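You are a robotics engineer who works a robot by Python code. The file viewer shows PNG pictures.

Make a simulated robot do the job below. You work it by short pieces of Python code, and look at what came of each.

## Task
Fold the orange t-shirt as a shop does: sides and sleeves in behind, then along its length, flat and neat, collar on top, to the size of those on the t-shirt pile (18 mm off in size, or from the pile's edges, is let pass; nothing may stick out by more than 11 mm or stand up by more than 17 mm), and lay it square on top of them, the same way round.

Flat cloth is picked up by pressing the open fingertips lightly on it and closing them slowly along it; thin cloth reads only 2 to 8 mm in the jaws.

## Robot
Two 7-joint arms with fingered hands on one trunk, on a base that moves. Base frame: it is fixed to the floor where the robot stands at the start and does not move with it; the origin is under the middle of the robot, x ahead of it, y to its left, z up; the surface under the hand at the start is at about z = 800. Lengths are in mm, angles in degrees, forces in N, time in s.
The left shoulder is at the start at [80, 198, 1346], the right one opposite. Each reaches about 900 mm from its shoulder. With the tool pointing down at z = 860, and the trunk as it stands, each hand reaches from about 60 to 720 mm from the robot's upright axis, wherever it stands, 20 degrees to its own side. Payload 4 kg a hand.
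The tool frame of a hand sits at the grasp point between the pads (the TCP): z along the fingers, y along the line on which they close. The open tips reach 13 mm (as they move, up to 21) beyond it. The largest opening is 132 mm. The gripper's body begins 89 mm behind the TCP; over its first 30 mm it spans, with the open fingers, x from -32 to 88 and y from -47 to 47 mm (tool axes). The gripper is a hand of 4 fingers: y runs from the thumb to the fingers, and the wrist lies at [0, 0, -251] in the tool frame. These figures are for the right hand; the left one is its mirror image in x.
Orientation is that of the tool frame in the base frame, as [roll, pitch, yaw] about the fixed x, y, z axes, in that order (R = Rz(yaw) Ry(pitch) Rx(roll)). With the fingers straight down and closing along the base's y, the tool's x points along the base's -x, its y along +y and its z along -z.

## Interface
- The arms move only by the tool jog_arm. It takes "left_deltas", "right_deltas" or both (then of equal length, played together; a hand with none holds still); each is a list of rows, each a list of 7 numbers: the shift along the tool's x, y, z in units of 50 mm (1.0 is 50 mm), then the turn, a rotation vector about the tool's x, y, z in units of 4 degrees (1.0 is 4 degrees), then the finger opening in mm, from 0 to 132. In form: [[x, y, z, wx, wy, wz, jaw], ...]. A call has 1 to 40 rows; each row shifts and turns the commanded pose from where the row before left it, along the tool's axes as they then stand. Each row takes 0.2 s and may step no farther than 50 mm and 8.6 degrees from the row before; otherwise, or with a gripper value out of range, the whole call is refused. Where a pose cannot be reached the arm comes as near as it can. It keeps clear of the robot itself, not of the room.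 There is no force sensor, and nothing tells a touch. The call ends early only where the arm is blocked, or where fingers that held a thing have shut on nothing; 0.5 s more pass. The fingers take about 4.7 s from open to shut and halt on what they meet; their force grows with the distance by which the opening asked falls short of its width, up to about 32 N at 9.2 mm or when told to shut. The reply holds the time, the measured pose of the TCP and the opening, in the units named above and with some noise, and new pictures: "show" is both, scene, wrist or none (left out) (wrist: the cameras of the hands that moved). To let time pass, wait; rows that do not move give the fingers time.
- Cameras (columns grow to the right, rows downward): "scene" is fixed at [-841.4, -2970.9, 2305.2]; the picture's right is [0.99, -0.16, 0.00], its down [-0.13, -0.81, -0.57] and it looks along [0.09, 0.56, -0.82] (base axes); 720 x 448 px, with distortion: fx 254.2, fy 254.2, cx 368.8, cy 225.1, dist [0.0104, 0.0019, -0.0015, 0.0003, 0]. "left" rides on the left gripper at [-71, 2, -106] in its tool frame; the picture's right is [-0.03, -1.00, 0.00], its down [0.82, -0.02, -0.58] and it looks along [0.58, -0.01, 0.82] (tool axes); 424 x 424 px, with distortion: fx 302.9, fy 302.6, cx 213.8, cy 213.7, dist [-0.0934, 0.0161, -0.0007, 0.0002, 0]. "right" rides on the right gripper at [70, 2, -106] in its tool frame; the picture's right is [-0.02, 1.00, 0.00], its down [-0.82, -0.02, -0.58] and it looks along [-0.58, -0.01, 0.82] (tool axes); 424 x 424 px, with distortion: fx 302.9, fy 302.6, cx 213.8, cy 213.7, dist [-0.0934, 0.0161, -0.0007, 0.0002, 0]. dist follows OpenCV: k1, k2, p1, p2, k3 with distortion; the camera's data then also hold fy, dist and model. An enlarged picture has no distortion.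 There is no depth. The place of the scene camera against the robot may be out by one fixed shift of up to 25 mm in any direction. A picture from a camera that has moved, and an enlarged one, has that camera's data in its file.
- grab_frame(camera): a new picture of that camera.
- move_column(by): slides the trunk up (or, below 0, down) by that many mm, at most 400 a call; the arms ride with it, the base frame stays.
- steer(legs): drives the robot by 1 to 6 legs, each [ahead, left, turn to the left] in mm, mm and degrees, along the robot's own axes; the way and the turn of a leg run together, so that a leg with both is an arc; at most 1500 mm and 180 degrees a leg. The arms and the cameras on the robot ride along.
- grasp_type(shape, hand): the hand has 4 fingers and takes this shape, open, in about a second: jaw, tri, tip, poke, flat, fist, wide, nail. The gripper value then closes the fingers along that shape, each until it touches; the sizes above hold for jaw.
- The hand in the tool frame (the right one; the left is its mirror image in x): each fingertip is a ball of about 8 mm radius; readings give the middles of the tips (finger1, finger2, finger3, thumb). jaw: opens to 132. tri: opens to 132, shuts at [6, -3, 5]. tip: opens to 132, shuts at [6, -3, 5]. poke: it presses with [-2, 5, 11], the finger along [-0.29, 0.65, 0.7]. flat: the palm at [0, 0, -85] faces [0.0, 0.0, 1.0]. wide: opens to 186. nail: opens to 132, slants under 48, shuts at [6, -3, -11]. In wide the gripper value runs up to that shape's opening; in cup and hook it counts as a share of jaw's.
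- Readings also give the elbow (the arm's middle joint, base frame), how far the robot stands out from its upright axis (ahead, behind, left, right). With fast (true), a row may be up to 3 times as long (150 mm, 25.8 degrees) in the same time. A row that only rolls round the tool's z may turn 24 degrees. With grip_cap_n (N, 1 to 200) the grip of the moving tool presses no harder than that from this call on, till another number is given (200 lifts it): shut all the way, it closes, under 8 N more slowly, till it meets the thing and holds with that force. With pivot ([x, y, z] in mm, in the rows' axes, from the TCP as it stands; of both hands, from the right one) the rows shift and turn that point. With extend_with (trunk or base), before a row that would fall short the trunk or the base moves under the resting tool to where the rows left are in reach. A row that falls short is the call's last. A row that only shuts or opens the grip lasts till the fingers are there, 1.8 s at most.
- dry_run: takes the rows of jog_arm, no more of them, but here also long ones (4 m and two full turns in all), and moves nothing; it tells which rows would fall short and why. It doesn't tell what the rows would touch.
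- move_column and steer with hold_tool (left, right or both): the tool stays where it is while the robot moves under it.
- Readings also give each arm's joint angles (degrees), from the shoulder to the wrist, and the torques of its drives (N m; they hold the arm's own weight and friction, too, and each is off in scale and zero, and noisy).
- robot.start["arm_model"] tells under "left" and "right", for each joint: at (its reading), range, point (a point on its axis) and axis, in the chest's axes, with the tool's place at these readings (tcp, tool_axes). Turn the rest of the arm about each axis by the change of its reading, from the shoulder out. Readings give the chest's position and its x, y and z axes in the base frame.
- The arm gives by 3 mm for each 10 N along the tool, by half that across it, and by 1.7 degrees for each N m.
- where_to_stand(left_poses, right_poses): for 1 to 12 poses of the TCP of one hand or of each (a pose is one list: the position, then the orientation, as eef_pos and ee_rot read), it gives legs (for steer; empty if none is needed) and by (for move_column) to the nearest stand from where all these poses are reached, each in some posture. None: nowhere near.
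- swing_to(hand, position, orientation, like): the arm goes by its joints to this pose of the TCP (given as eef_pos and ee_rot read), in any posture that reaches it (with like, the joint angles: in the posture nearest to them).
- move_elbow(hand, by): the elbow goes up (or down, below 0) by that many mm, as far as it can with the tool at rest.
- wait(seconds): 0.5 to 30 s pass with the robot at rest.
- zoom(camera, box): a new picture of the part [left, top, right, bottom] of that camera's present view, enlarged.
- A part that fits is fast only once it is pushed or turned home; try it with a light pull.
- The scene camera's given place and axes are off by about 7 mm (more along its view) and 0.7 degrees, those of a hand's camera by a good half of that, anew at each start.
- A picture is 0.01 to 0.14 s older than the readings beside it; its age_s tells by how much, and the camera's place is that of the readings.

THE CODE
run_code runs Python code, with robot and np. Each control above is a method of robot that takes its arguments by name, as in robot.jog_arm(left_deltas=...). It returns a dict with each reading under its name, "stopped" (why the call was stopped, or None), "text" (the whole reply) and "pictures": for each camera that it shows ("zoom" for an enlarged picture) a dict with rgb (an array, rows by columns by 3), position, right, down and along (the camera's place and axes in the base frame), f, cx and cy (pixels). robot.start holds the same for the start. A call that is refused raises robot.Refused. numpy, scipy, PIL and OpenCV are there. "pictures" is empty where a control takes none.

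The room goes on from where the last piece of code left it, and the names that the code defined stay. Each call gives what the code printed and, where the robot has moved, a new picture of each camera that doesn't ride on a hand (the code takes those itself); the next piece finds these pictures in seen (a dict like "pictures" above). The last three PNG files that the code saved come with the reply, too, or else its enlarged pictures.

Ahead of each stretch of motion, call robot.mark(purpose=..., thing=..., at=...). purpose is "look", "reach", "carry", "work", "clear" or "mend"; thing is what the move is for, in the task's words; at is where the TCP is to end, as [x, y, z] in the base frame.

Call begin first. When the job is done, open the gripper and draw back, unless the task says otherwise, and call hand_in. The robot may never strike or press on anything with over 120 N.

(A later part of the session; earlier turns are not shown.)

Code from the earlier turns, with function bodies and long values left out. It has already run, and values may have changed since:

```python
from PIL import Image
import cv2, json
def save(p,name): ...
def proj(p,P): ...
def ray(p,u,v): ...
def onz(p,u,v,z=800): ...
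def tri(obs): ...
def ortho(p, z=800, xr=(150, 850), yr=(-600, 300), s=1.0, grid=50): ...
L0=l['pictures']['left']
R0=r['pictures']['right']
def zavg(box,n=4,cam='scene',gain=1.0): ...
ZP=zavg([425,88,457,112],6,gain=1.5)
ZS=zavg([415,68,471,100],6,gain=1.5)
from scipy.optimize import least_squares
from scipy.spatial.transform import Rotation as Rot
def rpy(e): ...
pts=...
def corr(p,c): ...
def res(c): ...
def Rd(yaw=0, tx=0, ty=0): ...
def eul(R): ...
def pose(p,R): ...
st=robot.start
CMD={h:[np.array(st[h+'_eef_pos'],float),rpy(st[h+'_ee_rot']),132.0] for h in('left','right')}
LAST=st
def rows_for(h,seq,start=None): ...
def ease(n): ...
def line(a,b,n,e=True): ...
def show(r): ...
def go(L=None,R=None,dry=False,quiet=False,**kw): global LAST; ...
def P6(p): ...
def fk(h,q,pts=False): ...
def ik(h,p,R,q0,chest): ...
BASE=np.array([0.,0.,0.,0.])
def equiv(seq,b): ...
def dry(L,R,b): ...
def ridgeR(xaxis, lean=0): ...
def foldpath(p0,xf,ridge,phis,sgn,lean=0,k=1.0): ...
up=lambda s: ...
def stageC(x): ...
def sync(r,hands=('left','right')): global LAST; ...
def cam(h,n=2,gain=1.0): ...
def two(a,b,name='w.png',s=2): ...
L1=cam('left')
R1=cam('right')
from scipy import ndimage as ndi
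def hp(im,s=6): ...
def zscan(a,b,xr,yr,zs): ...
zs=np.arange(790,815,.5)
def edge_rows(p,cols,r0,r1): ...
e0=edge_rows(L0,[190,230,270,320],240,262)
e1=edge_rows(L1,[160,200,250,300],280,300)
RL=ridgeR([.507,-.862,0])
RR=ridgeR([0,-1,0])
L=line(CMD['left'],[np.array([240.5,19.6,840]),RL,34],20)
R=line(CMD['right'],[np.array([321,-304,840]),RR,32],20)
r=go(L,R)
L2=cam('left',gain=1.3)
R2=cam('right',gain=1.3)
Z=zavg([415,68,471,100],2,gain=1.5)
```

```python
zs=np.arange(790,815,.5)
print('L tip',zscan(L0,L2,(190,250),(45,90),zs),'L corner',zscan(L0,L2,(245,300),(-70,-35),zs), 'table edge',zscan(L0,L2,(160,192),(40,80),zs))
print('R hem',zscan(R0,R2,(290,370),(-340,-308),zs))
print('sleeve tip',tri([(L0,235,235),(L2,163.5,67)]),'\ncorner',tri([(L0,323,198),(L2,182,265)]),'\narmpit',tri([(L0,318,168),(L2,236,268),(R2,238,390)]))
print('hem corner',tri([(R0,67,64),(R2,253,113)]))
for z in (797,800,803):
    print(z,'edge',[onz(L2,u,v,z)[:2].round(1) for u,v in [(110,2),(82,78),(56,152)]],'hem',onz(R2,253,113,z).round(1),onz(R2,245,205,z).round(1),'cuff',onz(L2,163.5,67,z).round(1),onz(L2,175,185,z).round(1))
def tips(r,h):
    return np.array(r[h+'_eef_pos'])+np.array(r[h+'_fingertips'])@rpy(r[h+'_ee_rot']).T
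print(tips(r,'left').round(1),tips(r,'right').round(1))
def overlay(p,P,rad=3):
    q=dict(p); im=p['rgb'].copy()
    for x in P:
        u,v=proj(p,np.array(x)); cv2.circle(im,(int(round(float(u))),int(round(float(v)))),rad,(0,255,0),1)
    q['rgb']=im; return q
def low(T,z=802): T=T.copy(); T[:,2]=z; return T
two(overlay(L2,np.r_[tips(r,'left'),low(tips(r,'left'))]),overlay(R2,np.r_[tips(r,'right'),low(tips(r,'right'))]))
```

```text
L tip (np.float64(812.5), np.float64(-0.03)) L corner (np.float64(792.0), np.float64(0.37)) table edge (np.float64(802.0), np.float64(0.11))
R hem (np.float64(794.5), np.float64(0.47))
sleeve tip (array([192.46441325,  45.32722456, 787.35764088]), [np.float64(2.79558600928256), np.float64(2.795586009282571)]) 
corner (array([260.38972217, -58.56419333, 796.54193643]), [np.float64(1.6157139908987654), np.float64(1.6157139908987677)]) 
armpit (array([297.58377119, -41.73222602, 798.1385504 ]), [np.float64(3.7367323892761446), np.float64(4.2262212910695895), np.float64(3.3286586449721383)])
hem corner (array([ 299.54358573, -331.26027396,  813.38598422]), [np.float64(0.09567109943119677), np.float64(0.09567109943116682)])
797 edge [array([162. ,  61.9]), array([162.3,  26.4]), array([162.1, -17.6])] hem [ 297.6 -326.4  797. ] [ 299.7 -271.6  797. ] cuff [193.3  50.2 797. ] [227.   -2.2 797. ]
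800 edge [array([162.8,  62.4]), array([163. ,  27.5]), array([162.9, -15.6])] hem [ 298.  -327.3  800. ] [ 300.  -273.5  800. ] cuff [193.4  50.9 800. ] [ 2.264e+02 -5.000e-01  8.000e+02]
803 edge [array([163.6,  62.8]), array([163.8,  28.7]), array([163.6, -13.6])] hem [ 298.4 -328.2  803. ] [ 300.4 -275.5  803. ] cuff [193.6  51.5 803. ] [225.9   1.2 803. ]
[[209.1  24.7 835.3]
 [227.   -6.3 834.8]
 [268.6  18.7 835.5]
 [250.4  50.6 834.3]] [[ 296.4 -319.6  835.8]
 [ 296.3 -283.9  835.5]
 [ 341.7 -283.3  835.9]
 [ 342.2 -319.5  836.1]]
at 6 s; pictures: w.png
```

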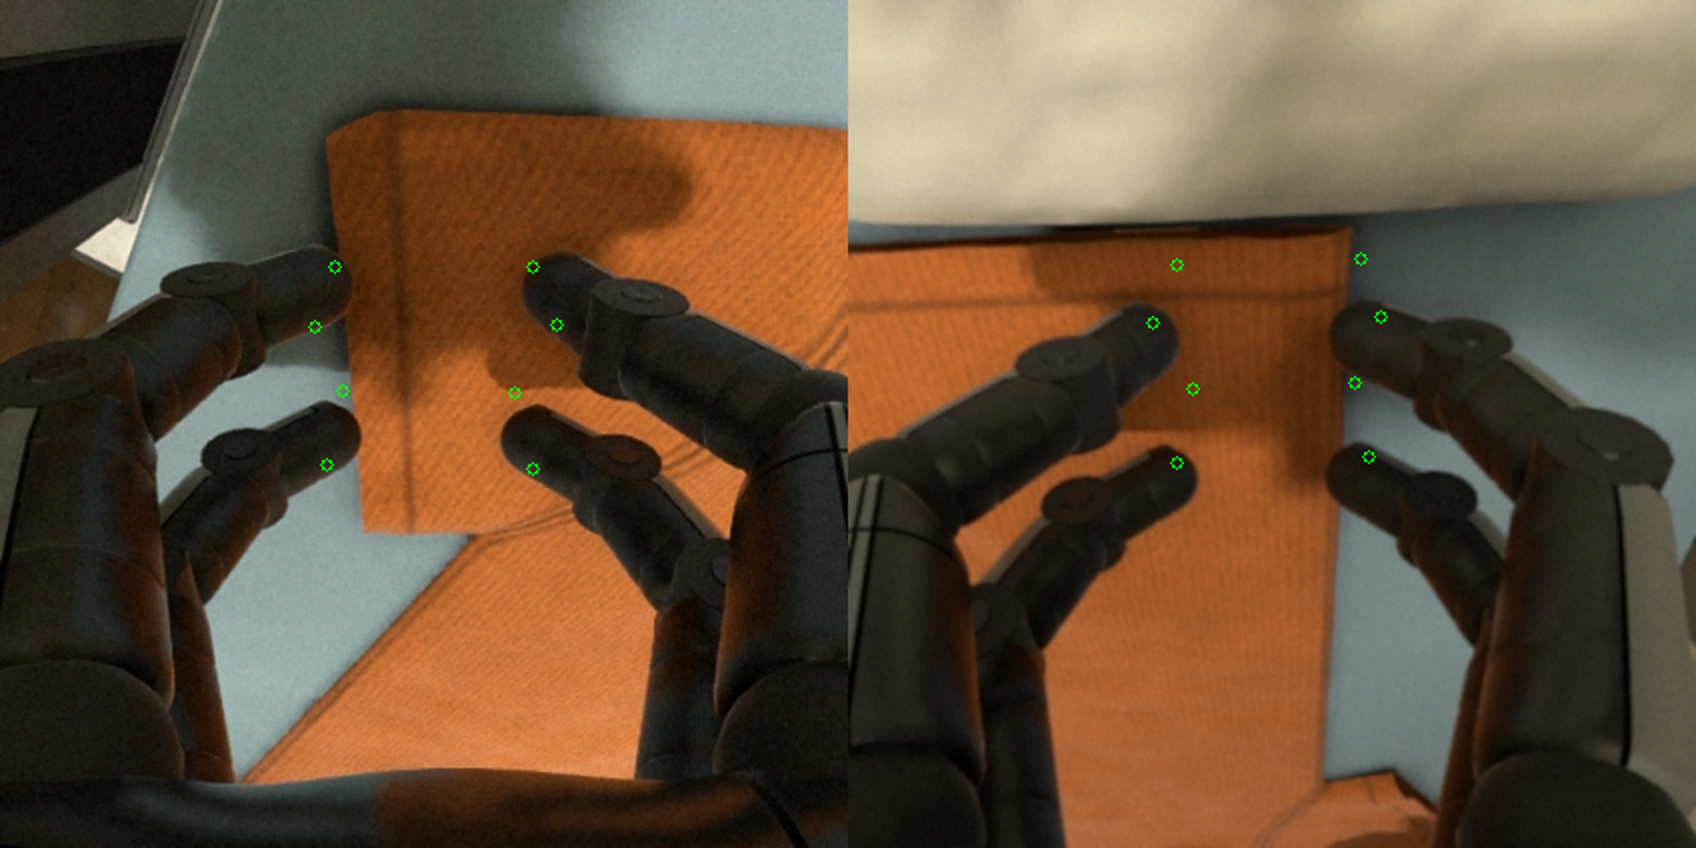

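```python
def crop(p,u,v,r=20,s=8,gain=1.5):
    im=cv2.copyMakeBorder(p['rgb'],r,r,r,r,cv2.BORDER_CONSTANT)[int(v):int(v)+2*r,int(u):int(u)+2*r]
    im=np.clip(cv2.resize(im,None,fx=s,fy=s,interpolation=cv2.INTER_CUBIC)*gain,0,255).astype(np.uint8)
    c=(int((u-int(u)+r+.5)*s),int((v-int(v)+r+.5)*s)); cv2.circle(im,c,3,(0,255,0),-1); return im,c
VIEWS=dict(L0=(L0,'left',st),R0=(R0,'right',st),L2=(L2,'left',r),R2=(R2,'right',r))
r1=dict(left_eef_pos=[460.3,-53.2,998.5],left_ee_rot=[179.9,-0.2,180.0],right_eef_pos=[413.6,-327.3,998.1],right_ee_rot=[179.9,-0.2,180.0])
VIEWS['L1']=(L1,'left',r1); VIEWS['R1']=(R1,'right',r1)
F={'corner':[('L0',323,198),('L1',213,244.5),('L2',181.5,265),('R0',374,11),('R2',273,384)],
   'armpit':[('L0',318,168),('L1',205,221),('L2',236,267.5),('R0',378,55),('R2',237,390)],
   'nhem':[('R0',67,63.5),('R2',253,113)],'fhem':[('R0',134,310),('R1',212.5,276.5)]}
TP=[('L2',157.5,140,0),('L2',164,217,1),('L2',266,218,2),('L2',279,144,3),('R2',259,168,0),('R2',255,237,1),('R2',159,238,2),('R2',147,170,3),
    ('L0',36,142,0),('L0',59,216,1),('L0',369,221,2),('L0',395,149,3),('R0',379,167,0),('R0',358,236,1),('R0',58,241,2),('R0',33,174,3)]
ims=[]
for k,v in F.items():
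    for n,u,w in v: ims.append(crop(VIEWS[n][0],u,w,12,8,1.2)[0])
ims+= [np.zeros_like(ims[0])]*(16-len(ims))
Image.fromarray(np.vstack([np.hstack(ims[:8]),np.hstack(ims[8:])])).save('c1.png')
ims=[]
for n,u,w,i in TP:
    im,c=crop(VIEWS[n][0],u,w,28,4,3.0 if n[1]=='0' else 2.2)
    d=np.linalg.norm(tips(VIEWS[n][2],VIEWS[n][1])[i]-VIEWS[n][0]['position'])
    cv2.circle(im,c,int(7.5/d*303*4),(0,255,0),1); ims.append(im)
Image.fromarray(np.vstack([np.hstack(ims[:8]),np.hstack(ims[8:])])).save('c2.png')
for n,u,w,i in TP: print(n,u,w,np.round(proj(VIEWS[n][0],tips(VIEWS[n][2],VIEWS[n][1])[i]),1))
```

```text
L2 157.5 140 [156.7 163.3]
L2 164 217 [162.8 231.8]
L2 266 218 [265.7 233.7]
L2 279 144 [277.6 161.6]
R2 259 168 [265.7 158. ]
R2 255 237 [260.2 228. ]
R2 159 238 [163.6 231.2]
R2 147 170 [152.1 160.9]
L0 36 142 [ 35.5 158.5]
L0 59 216 [ 56.7 228.7]
L0 369 221 [367.  233.5]
L0 395 149 [395.4 165.3]
R0 379 167 [393.7 161. ]
R0 358 236 [370.2 227.9]
R0 58 241 [ 64.3 234.6]
R0 33 174 [ 36.9 167.1]
at 6 s; pictures: c1.png, c2.png
```

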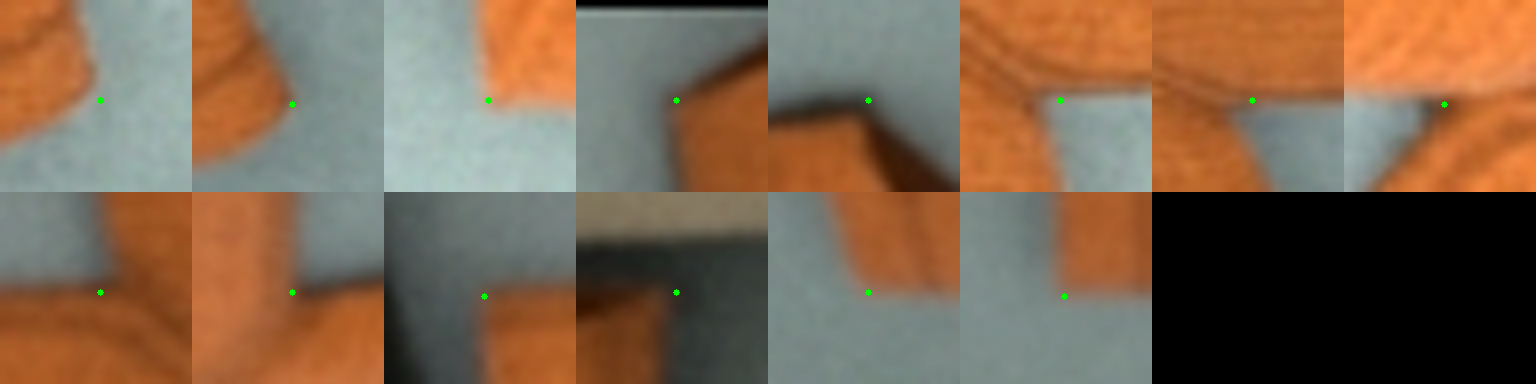

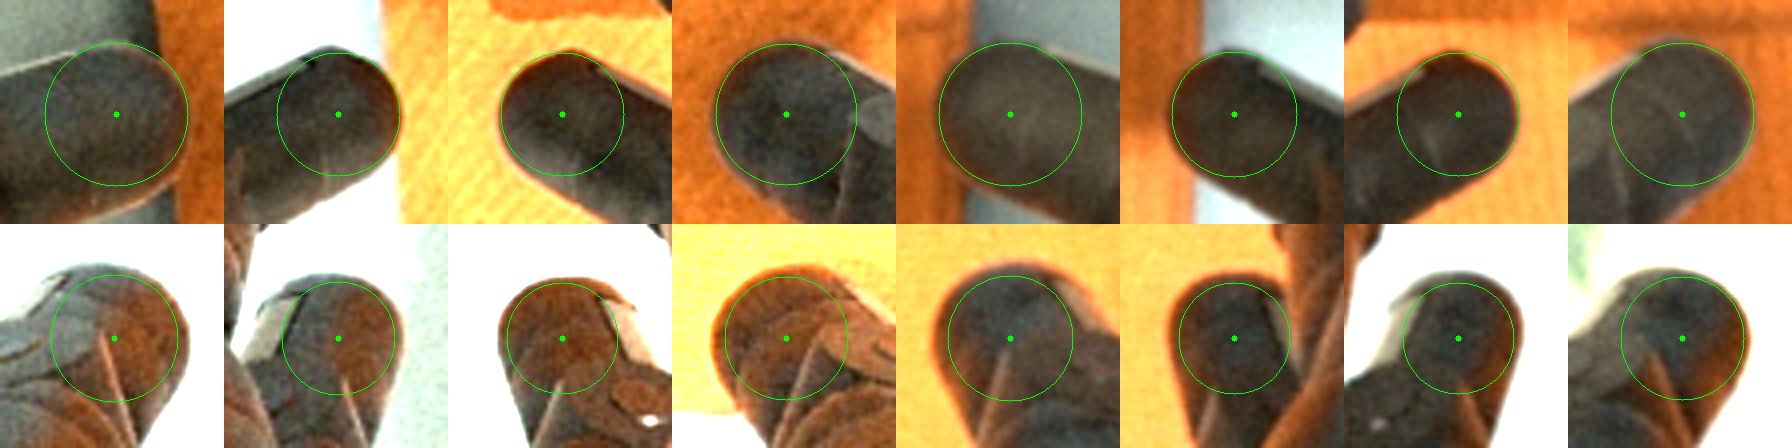

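```python
F={'corner':[('L0',322.5,196),('L1',213,244.5),('L2',181,265.5),('R0',373.5,11),('R2',272,386)],
   'armpit':[('L0',315.5,167.3),('L1',202.5,221.5),('L2',235.5,267),('R0',380.5,54.3),('R2',237,390.5)],
   'nhem':[('R0',66.7,62.5),('R2',252,112.5)],'fhem':[('R0',133.5,310),('R1',211.8,276.5)]}
def ccam(p,c):
    # c: shift (3) and turn (3) in the camera's own axes
    q=dict(p); A=np.column_stack([p['right'],p['down'],p['along']])
    q['position']=np.array(p['position'])+A@c[:3]; B=A@Rot.from_rotvec(c[3:]).as_matrix()
    q['right'],q['down'],q['along']=B.T; return q
def edge_cols(p,rows,guess):
    out=[]
    for rw,c0 in zip(rows,guess):
        g=p['rgb'][rw,c0-6:c0+7].astype(float)[:,2]; d=np.abs(np.diff(g)); i=int(np.clip(np.argmax(d),2,9)); w=d[i-2:i+3]
        out.append((c0-6+(np.arange(i-2,i+3)+.5)@w/w.sum(),rw))
    return out
E={'L0':e0,'L1':e1,'L2':edge_cols(L2,[5,45,110,140],[109,94,70,60])}
EF={'R0':edge_rows(R0,[110,170,230,300],345,362),'R1':edge_rows(R1,[100,170,240,310],322,340)}
print(E['L2'],EF)
names=list(F)
def ba(x):
    C={'left':x[:6],'right':x[6:12]}; zt,xe,se,xf=x[12:16]; P=x[16:].reshape(-1,3); o=[]
    cams={n:ccam(v[0],C[v[1]]) for n,v in VIEWS.items()}
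    for k,X in zip(names,P):
        for n,u,v in F[k]:
            U,V=proj(cams[n],X); o+=[(U-u)/1.,(V-v)/1.]
        o.append((X[2]-zt-2.5)/1.5)
    for n,u,v,i in TP:
        U,V=proj(cams[n],tips(VIEWS[n][2],VIEWS[n][1])[i]); o+=[(U-u)/2.5,(V-v)/2.5]
    for n,e in E.items():
        for u,v in e:
            X=onz(cams[n],u,v,zt); o.append((X[0]-xe-se*X[1])/1.5)
    for n,e in EF.items():
        for u,v in e:
            X=onz(cams[n],u,v,zt); o.append((X[0]-xf-se*X[1])/4)
    for c in C.values(): o+=list(c[:3]/4)+list(c[3:]/np.radians(.5))
    return np.array(o,float)
x0=np.r_[np.zeros(12),800,175,0,800,263,-58,802,301,-44,802,301,-336,802,665,-337,802]
s=least_squares(ba,x0,x_scale='jac'); x=s.x
np.set_printoptions(suppress=True,linewidth=170)
print(x[:3].round(1),np.degrees(x[3:6]).round(2),x[6:9].round(1),np.degrees(x[9:12]).round(2),x[12:16].round(3),x[16:].reshape(-1,3).round(1))
print(s.fun.round(1)); print('sd',np.sqrt(np.diag(np.linalg.inv(s.jac.T@s.jac)))[12:16])
CC={'left':x[:6].copy(),'right':x[6:12].copy()}
```

```text
[(np.float64(106.84313725490196), 5), (np.float64(91.73), 45), (np.float64(68.74358974358974), 110), (np.float64(59.71008403361345), 140)] {'R0': [(110, np.float64(352.8706293706294)), (170, np.float64(353.9871794871795)), (230, np.float64(353.59090909090907)), (300, np.float64(352.2105831533477))], 'R1': [(100, np.float64(330.4252525252525)), (170, np.float64(331.20403587443946)), (240, np.float64(330.469450101833)), (310, np.float64(328.6688034188034))]}
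[-0.9  6.5  0.4] [-0.21  0.19  0.07] [ 3.1 -3.8 -3.5] [-0.27  0.02 -0.18] [801.484 165.122   0.001 802.091] [[ 260.1  -57.2  805.9]
 [ 294.7  -41.8  803.1]
 [ 295.9 -333.   804.2]
 [ 661.6 -333.6  804.1]]
[ 0.2 -1.1  0.5 -0.6 -1.  -0.8  0.2  0.1 -0.5  0.6  1.3  0.2  0.1 -0.5 -0.   0.4  0.1 -0.7 -0.4  0.1  0.6 -0.6 -0.  -0.3 -0.2 -0.   0.2  0.3  0.  -0.3 -0.1  0.1  0.1
  2.4 -0.2  0.   0.3  0.3 -0.   0.2 -0.8 -0.2 -1.  -1.1 -0.3 -0.4 -0.3 -0.  -0.  -0.2 -0.8 -0.7 -0.4 -0.8  0.6 -0.2  1.3  1.4  0.9 -0.6  1.4 -0.4  0.6  0.5  0.3  0.1
  0.4  0.1  0.   0.3 -0.   0.1 -0.5 -0.5 -0.4  0.  -0.3  0.1 -0.   0.2 -0.2  0.   0.   0.1 -0.2  1.6  0.1 -0.4  0.4  0.1  0.8 -1.  -0.9 -0.5  0.  -0.4]
sd [1.15282448 0.8553986  0.00580062 3.35678088]
at 6 s; pictures: none, as the robot has not moved
```

```python
_cam=cam
def cam(h,n=2,gain=1.3): return ccam(_cam(h,n,gain),CC[h])
L0c,L1c,L2c=[ccam(p,CC['left']) for p in (L0,L1,L2)]; R0c,R1c,R2c=[ccam(p,CC['right']) for p in (R0,R1,R2)]
def omark(p,z,xr,yr,s,P=(),grid=20):
    im=ortho(p,z,xr,yr,s,grid)
    for x in P: cv2.circle(im,(int((yr[1]-x[1])*s),int((xr[1]-x[0])*s)),int(8*s),(0,255,0),1)
    return im
a=omark(L2c,804,(160,340),(-80,100),4,tips(r,'left')); b=omark(R2c,804,(240,420),(-380,-200),4,tips(r,'right'))
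Image.fromarray(np.hstack([a,b])).save('o2.png')
pts[0]=((45,345),onz(L2c,163.5,67,803)); pts[1]=((241,437),[260,-57,803]); pts[2]=((303,417),[294.7,-41.8,803]); pts[3]=((1321,682),[661.6,-333.6,802.5])
pts[4]=((1173,360),onz(R0c,304,321,804)); pts[5]=((446,175),onz(L0c,112,36,804))
s=least_squares(res,np.zeros(6),x_scale=[10,10,10,.01,.01,.01]); CS=s.x; print(CS,np.round(res(CS),1))
ZSc=corr(ZS,CS); ZPc=corr(ZP,CS)
for n,(u,v) in dict(ntip=(45,345),ftip=(1228,240),farm=(1091,353),fneck=(665,160),nneck=(446,175),fsh=(905,184),nsh=(277,236),fhem=(1321,682),fsl=(1173,360)).items(): print(n,onz(ZSc,u/2-.25,v/2-.25,803.5).round(0))
print([np.round(p[1],1) for p in pts[:6]])
print('pile print',zscan(ZPc,R1c,(335,400),(-480,-370),np.arange(825,860,.5)))
ims=[]
for zt in (838,844):
    ims.append(np.vstack([ortho(ZPc,z=zt,xr=(200,460),yr=(-660,-320),s=2,grid=20),ortho(R1c,z=zt,xr=(200,460),yr=(-660,-320),s=2,grid=20)]))
Image.fromarray(np.hstack(ims)).save('op.png')
```

```text
[22.87409789  5.08659325 -6.13653931  0.0043752   0.00680794  0.01216419] [-0.1 -1.1 -0.1  2.6  1.5  1.1 -1.   1.3 -0.9 -1.9 -0.6 -0.   0.2 -0.9 -0.2 -0.4  1.1 -0.4  0.1 -0.2  1.5  0.3 -0.4  0.4  0.6  1. ]
ntip [196.  42. 804.]
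ftip [763.  48. 803.]
farm [664. -43. 804.]
fneck [529. 166. 804.]
nneck [423. 169. 804.]
fsh [633. 124. 804.]
nsh [328. 124. 804.]
fhem [ 662. -334.  804.]
fsl [698. -56. 804.]
[array([196.2,  45.5, 803. ]), array([260, -57, 803]), array([294.7, -41.8, 803. ]), array([ 661.6, -333.6,  802.5]), array([697.8, -53.1, 804. ]), array([422. , 167.8, 804. ])]
pile print (np.float64(837.0), np.float64(0.7))
at 6 s; pictures: o2.png, op.png
```

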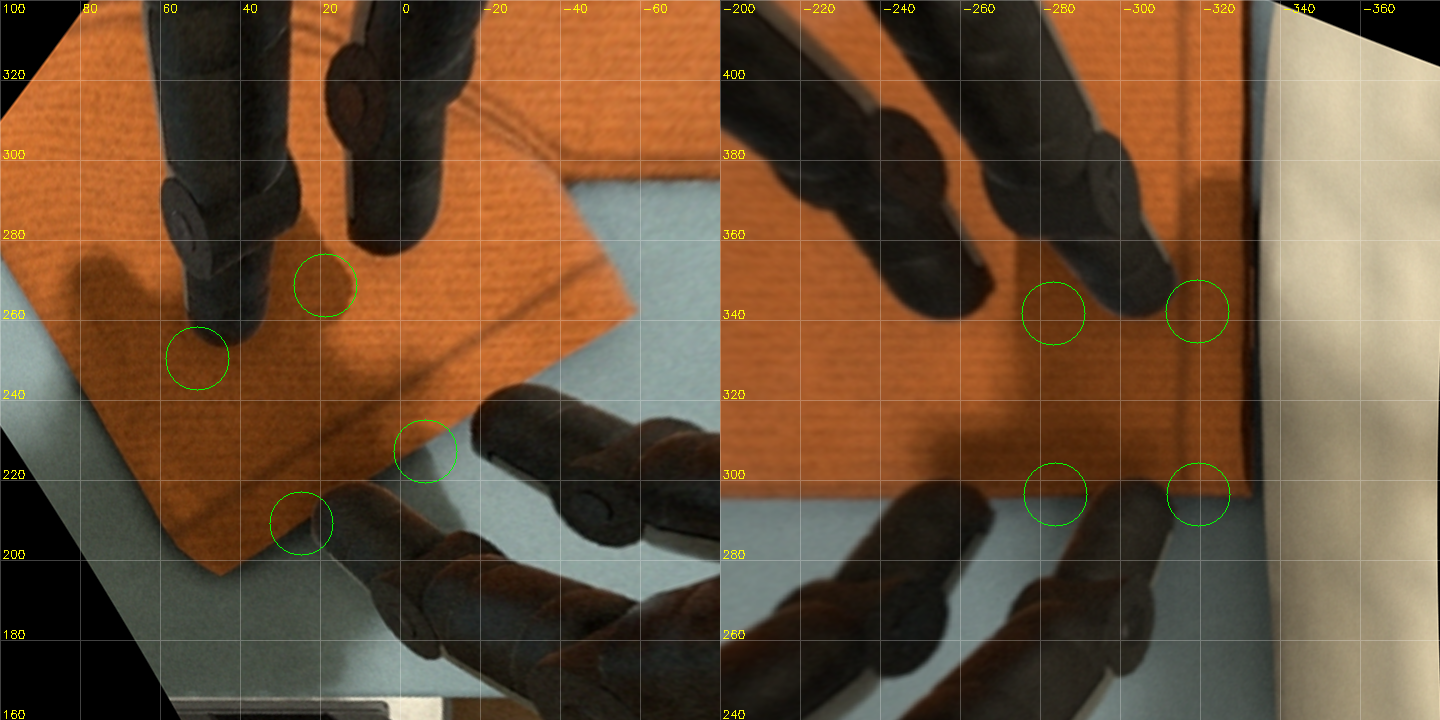

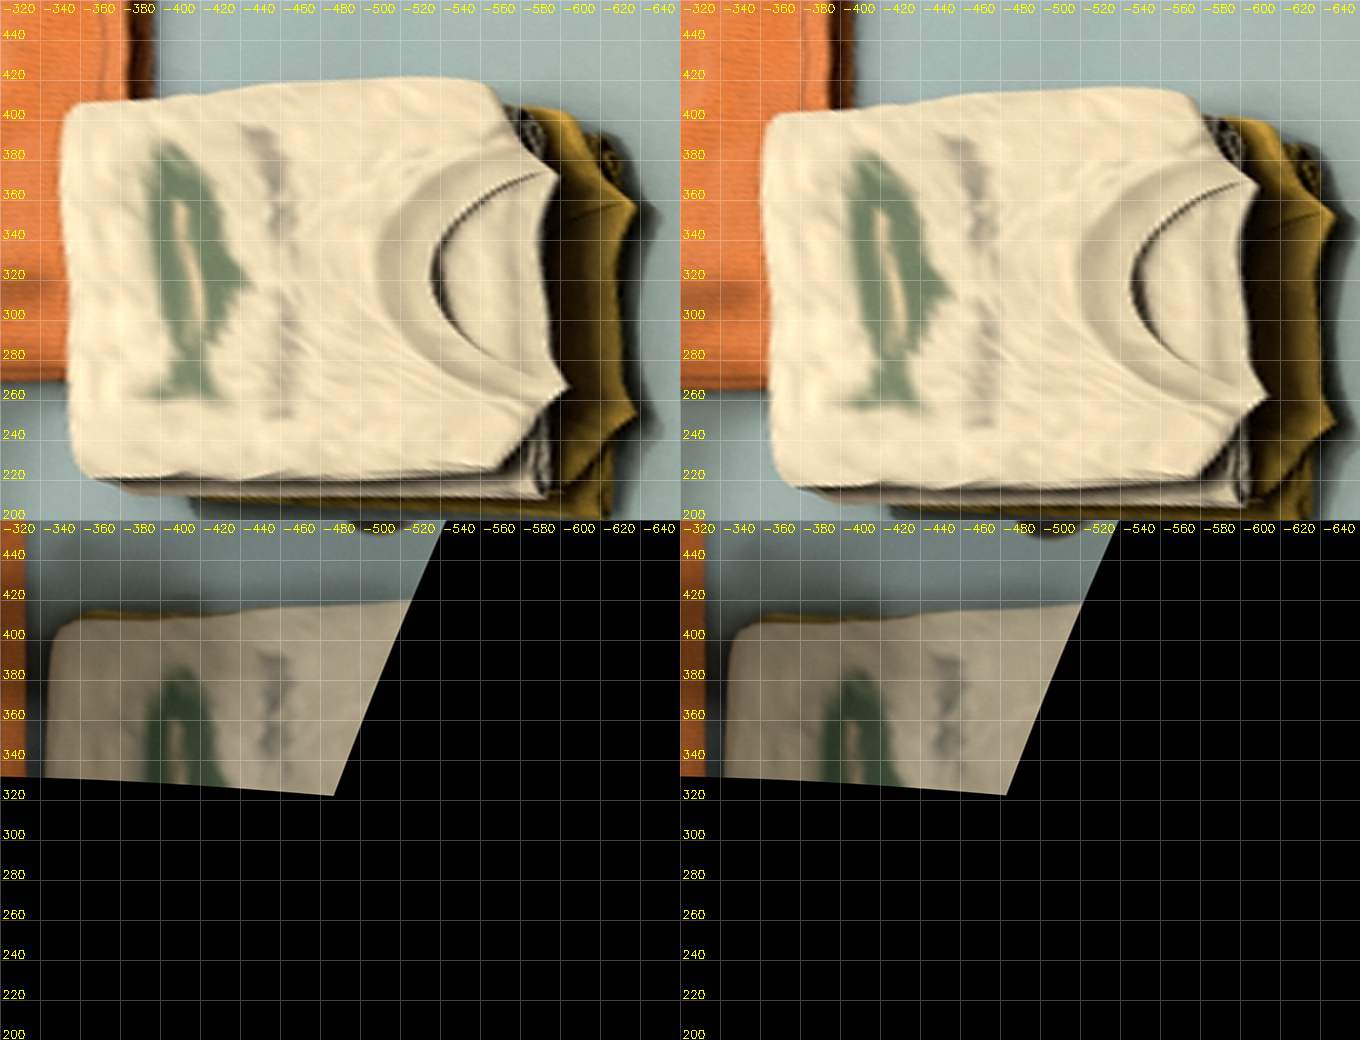

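```python
for h in('left','right'): CMD[h][0]=np.array(LAST[h+'_eef_pos'],float)
L=line(CMD['left'],[np.array([238,21.8,815.5]),RL,34],5); R=line(CMD['right'],[np.array([318,-301.6,815.5]),RR,32],5)
r=go(L,R)
L3=cam('left'); R3=cam('right'); two(L3,R3)
```

```text
t 7.9 stopped None
left pos [238.3, 21.9, 815.9] cmd [238.   21.8 815.5] rot [-179.8, -0.1, -59.7] grip 32.7
   tips [[-17.6, 24.2, 5.1], [18.0, 25.5, 4.6], [17.4, -24.8, 5.3], [-19.0, -25.1, 6.0]] 
   q [-31.7, -53.2, 13.8, 132.6, 142.4, 113.8, 24.6] tau [-0.58, -4.29, 2.82, 6.46, 0.04, -0.01, 0.02]
right pos [317.6, -301.8, 816.2] cmd [ 318.  -301.6  815.5] rot [-179.9, -0.2, -89.9] grip 31.2
   tips [[19.0, 23.8, 5.5], [-18.3, 23.9, 6.1], [-18.0, -24.0, 5.1], [18.0, -22.8, 5.2]] 
   q [-8.2, -59.7, 47.4, 106.1, 141.7, 114.9, -30.0] tau [0.4, -2.28, 6.29, 6.64, 0.09, 0.04, -0.03]
chest [77.5, -126.4, 1339.5] base [77.2, -125.4, 0.3]
at 8 s; pictures: scene, w.png
```

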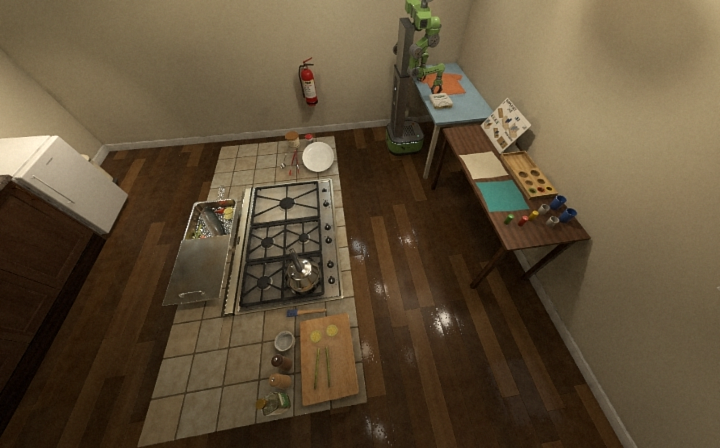

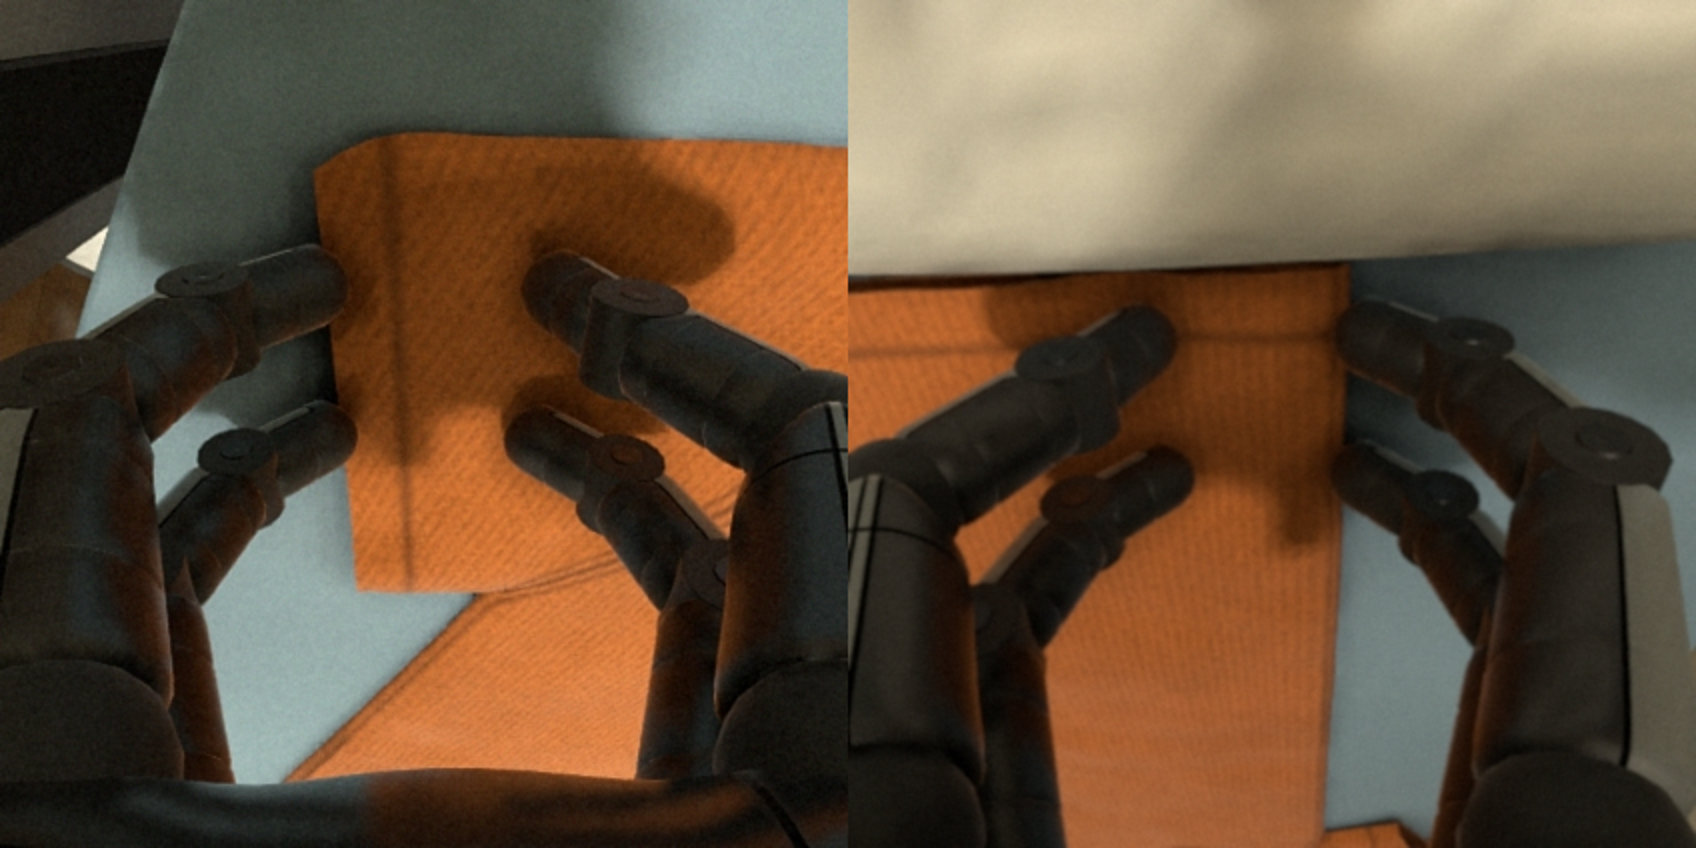

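```python
L=line(CMD['left'],[np.array([238,21.8,813]),RL,34],1); R=line(CMD['right'],[np.array([318.5,-301.6,813]),RR,32],1)
r=go(L,R)
L4=cam('left'); R4=cam('right'); two(L4,R4)
```

```text
t 8.6 stopped None
left pos [238.4, 21.8, 815.2] cmd [238.   21.8 813. ] rot [-179.7, -0.2, -59.7] grip 35.4
   tips [[-17.6, 24.2, 5.1], [18.0, 25.5, 4.6], [17.4, -24.8, 5.3], [-18.0, -25.3, 5.2]] 
   q [-31.7, -54.2, 15.5, 131.5, 142.8, 113.1, 24.8] tau [-0.14, -3.79, 2.28, 5.6, 0.06, -0.02, 0.04]
right pos [318.4, -301.7, 815.1] cmd [ 318.5 -301.6  813. ] rot [-179.7, -0.1, -89.9] grip 32.4
   tips [[19.0, 23.8, 5.5], [-18.3, 23.9, 6.1], [-18.1, -23.3, 5.0], [18.3, -23.7, 5.2]] 
   q [-8.1, -57.5, 44.1, 108.1, 141.2, 115.9, -30.6] tau [0.09, -2.57, 4.88, 5.59, 0.09, 0.19, -0.04]
chest [77.0, -126.3, 1339.3] base [77.2, -125.4, 0.3]
at 9 s; pictures: scene, w.png
```

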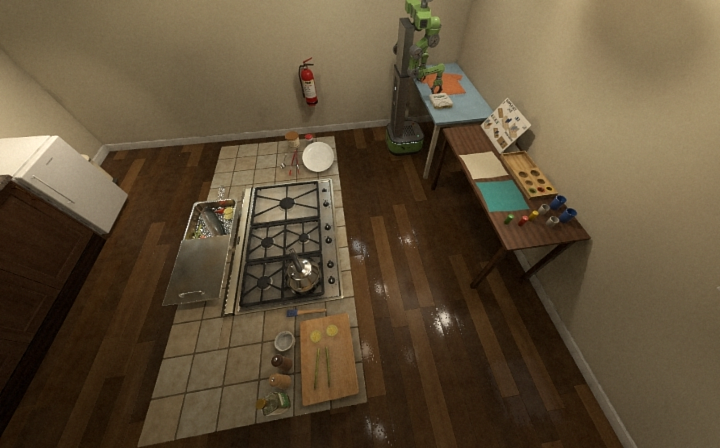

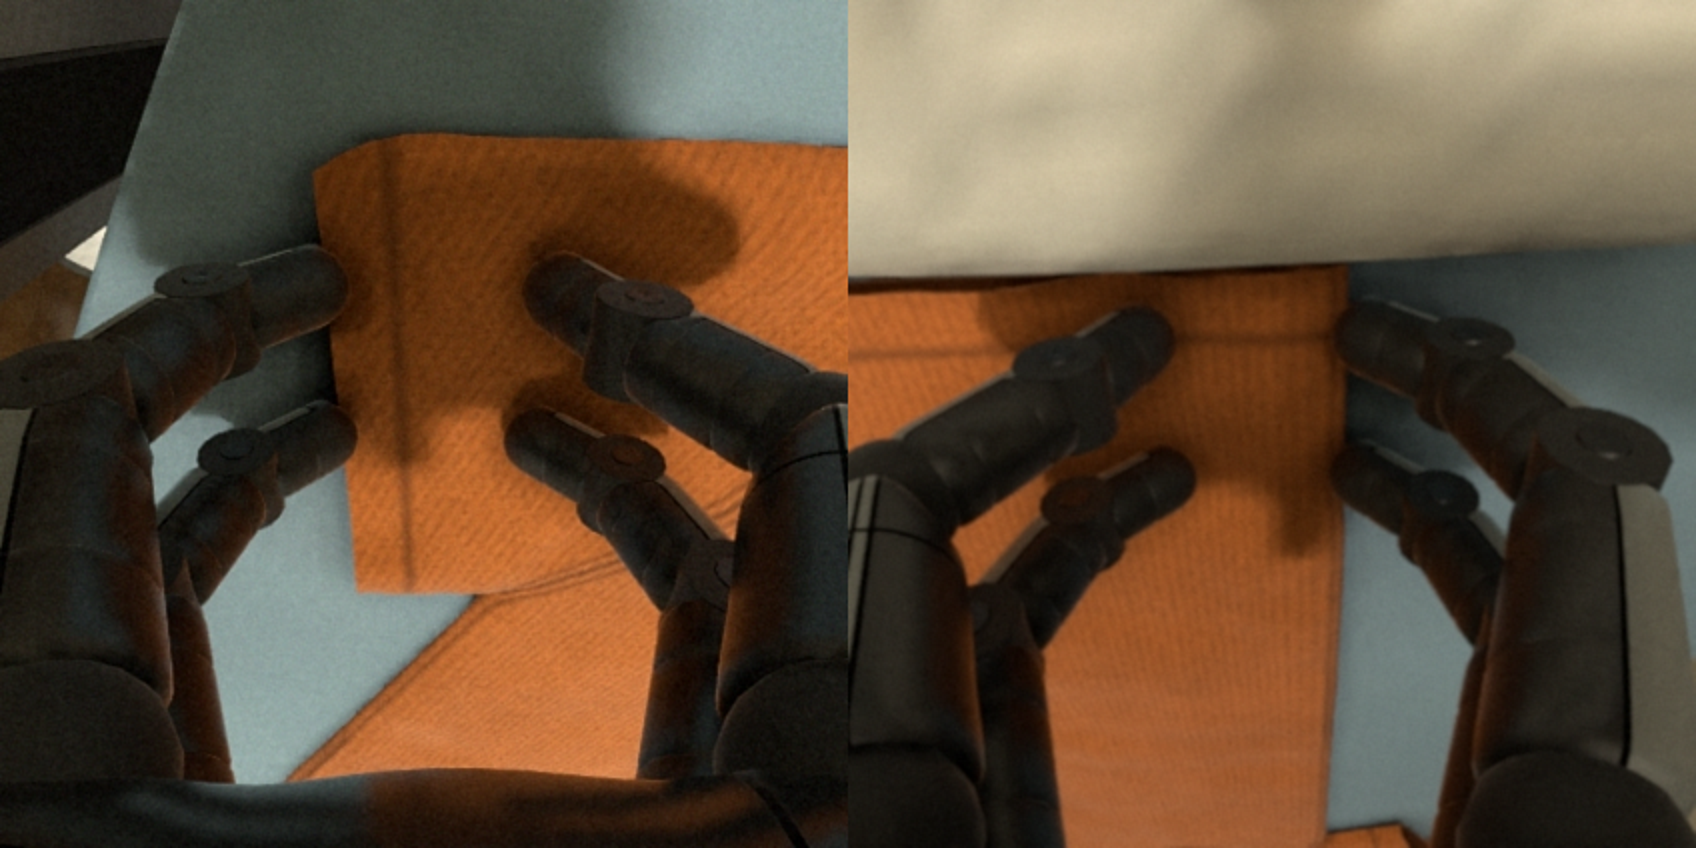

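```python
robot.mark(purpose='work',thing='orange t-shirt: pinch the near side and fold it in',at=[520,20,840])
nL=np.array([.862,.507,0]); nR=np.array([1.,0,0])
def closing(h,n_in,shift,n=7,dz=0.5,hold=2):
    p,R,g=CMD[h]
    s=[[p+n_in*shift*(i+1)/n+[0,0,dz*(i+1)/n],R,g*(1-(i+1)/n)] for i in range(n)]
    return s+[s[-1]]*hold
r=go(closing('left',nL,11),closing('right',nR,11))
L5=cam('left'); R5=cam('right'); two(L5,R5)
Z=zavg([415,68,471,100],2,gain=1.5); Image.fromarray(Z['rgb']).resize((1440,900),Image.BICUBIC).save('zs.png')
```

```text
t 10.9 stopped None
left pos [247.7, 27.7, 814.4] cmd [247.5  27.4 813.5] rot [-179.9, -0.1, -59.7] grip 13.5
   tips [[-17.8, 7.7, 1.1], [18.6, 8.2, 1.7], [18.1, -8.6, 1.9], [-18.1, -9.4, 2.3]] 
   q [-25.7, -53.5, 16.5, 130.5, 142.3, 114.2, 18.4] tau [-0.1, -3.92, 2.55, 6.45, -0.24, -0.21, 0.04]
right pos [328.9, -302.0, 814.4] cmd [ 329.5 -301.6  813.5] rot [-180.0, -0.2, -89.9] grip 13.5
   tips [[18.7, 6.4, 1.2], [-17.6, 6.7, 1.7], [-17.8, -7.6, 2.5], [17.6, -9.3, 1.1]] 
   q [-7.6, -55.7, 45.1, 106.0, 140.4, 117.4, -32.0] tau [0.22, -1.03, 6.62, 6.87, -0.02, -0.07, -0.13]
chest [77.4, -126.5, 1339.1] base [77.2, -125.4, 0.3]
at 11 s; pictures: scene, w.png, zs.png
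```

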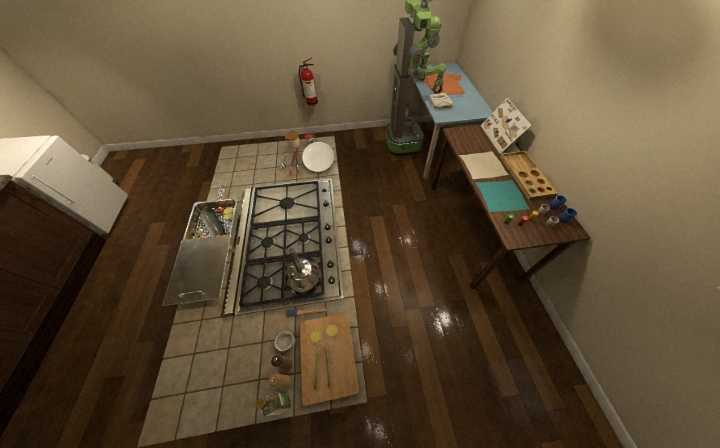

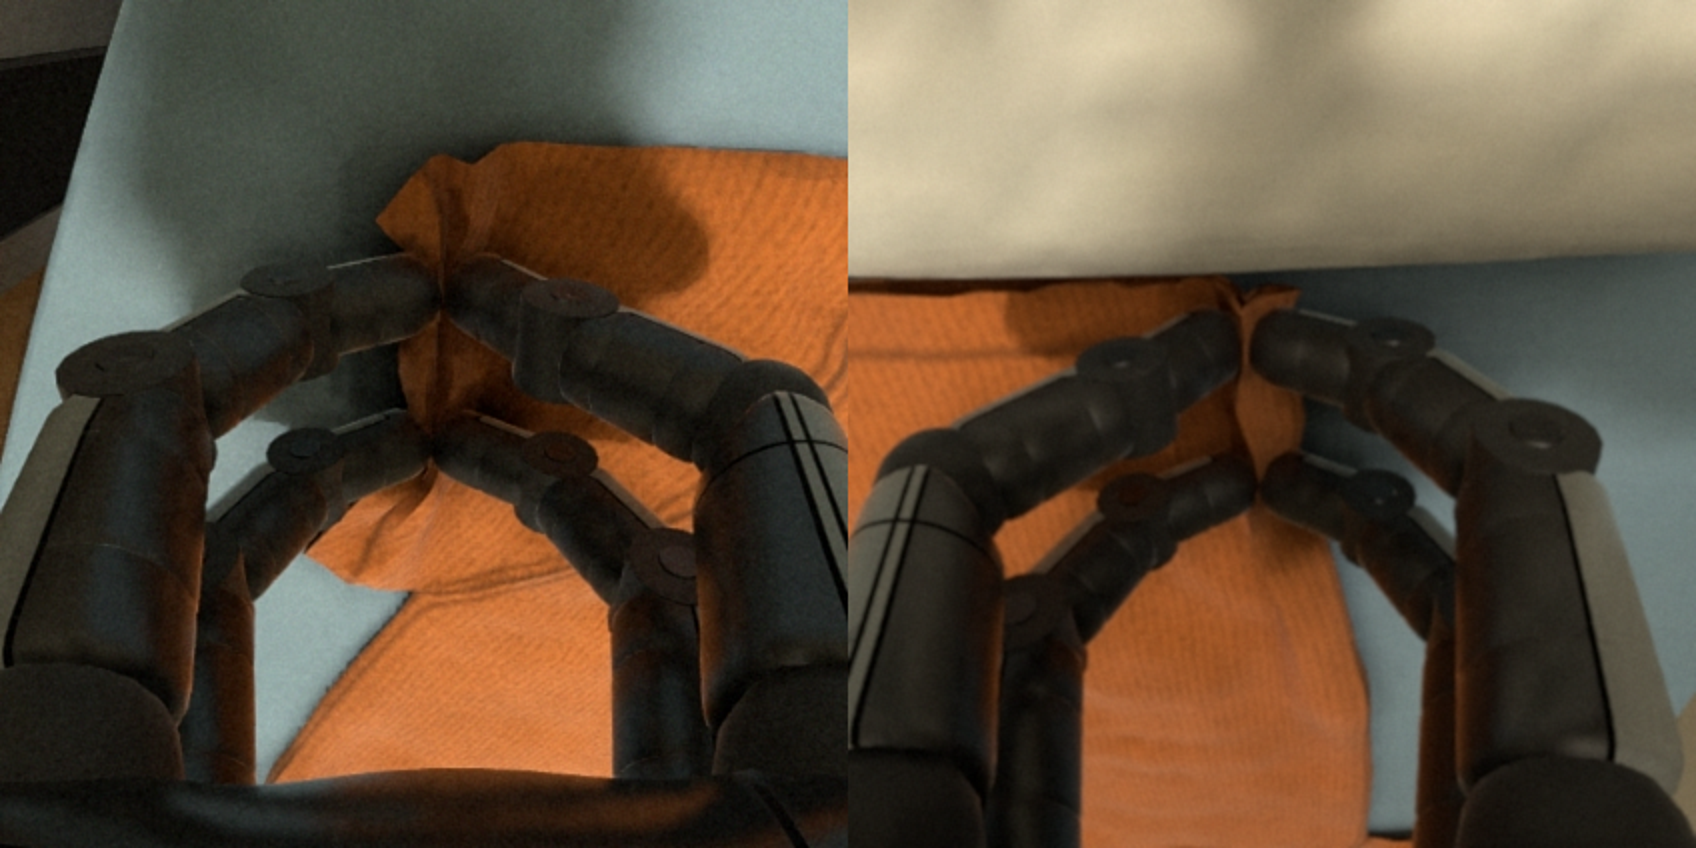

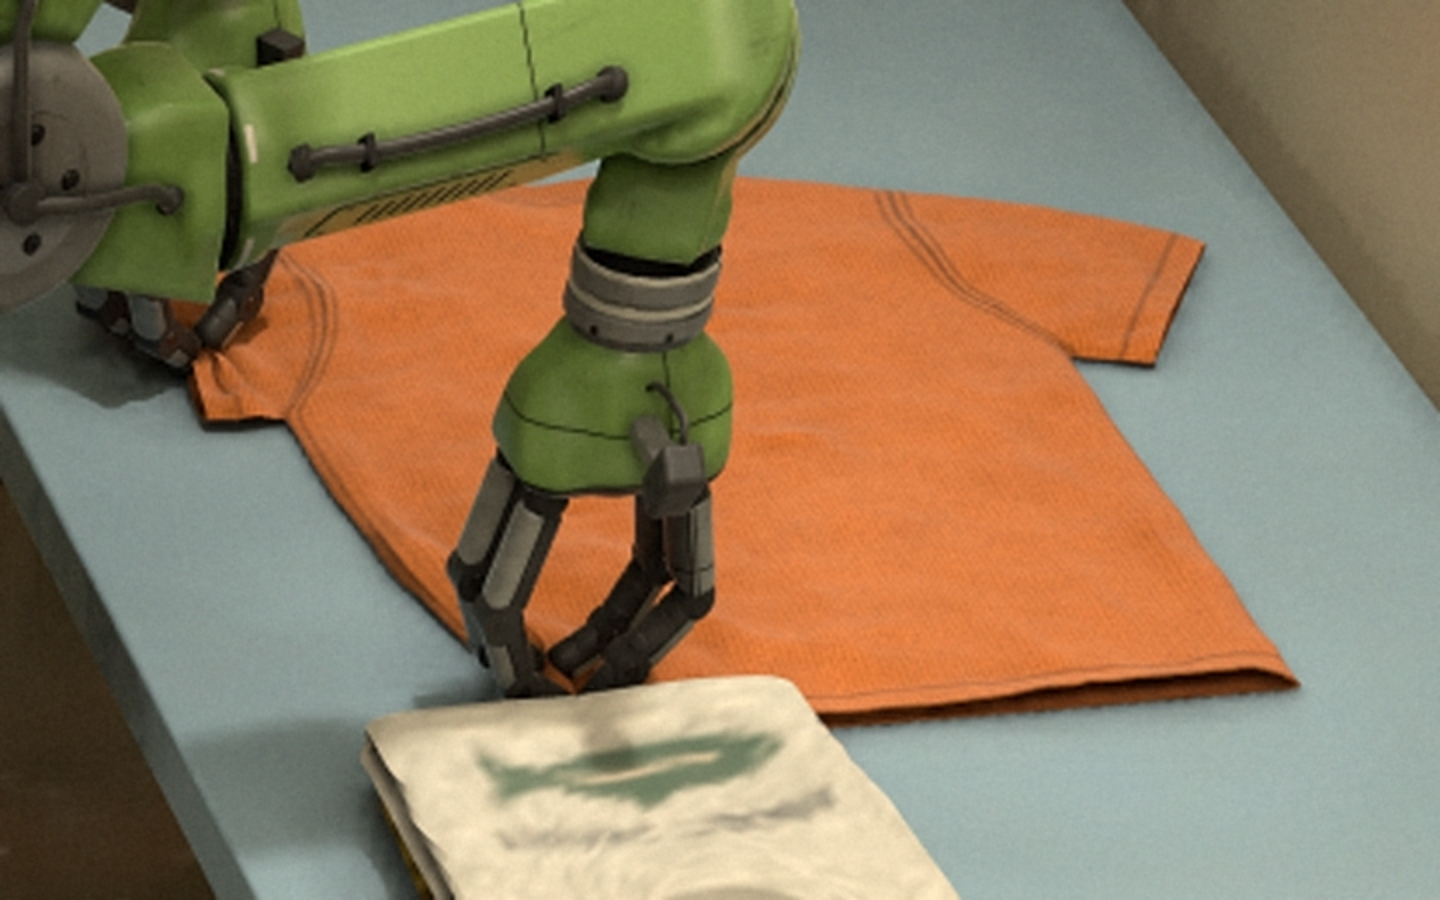

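```python
def scene(box=[415,68,471,100],n=3,gain=1.5): return corr(zavg(box,n,gain=gain),CS)
def big(p,name='zs.png',s=2): Image.fromarray(p['rgb']).resize((p['rgb'].shape[1]*s,p['rgb'].shape[0]*s),Image.BICUBIC).save(name)
def sp(p,u,v,z=803.5): return onz(p,u/2-.25,v/2-.25,z).round(0)
Zc=corr(Z,CS)
for n,(u,v) in dict(ftip=(1206,245),farm=(1071,357),fhem=(1299,686),fsl=(1154,365),narm=(287,421)).items(): print(n,sp(Zc,u,v))
Image.fromarray(ortho(Zc,z=804,xr=(160,820),yr=(-400,220),s=1.5,grid=50)).save('os.png')
a=omark(L5,806,(160,340),(-80,100),4,tips(r,'left')); b=omark(R5,806,(240,420),(-380,-200),4,tips(r,'right'))
Image.fromarray(np.hstack([a,b])).save('o2.png')
```

```text
ftip [751.  45. 804.]
farm [653. -45. 804.]
fhem [ 652. -335.  804.]
fsl [688. -59. 804.]
narm [285. -43. 804.]
at 11 s; pictures: os.png, o2.png
```

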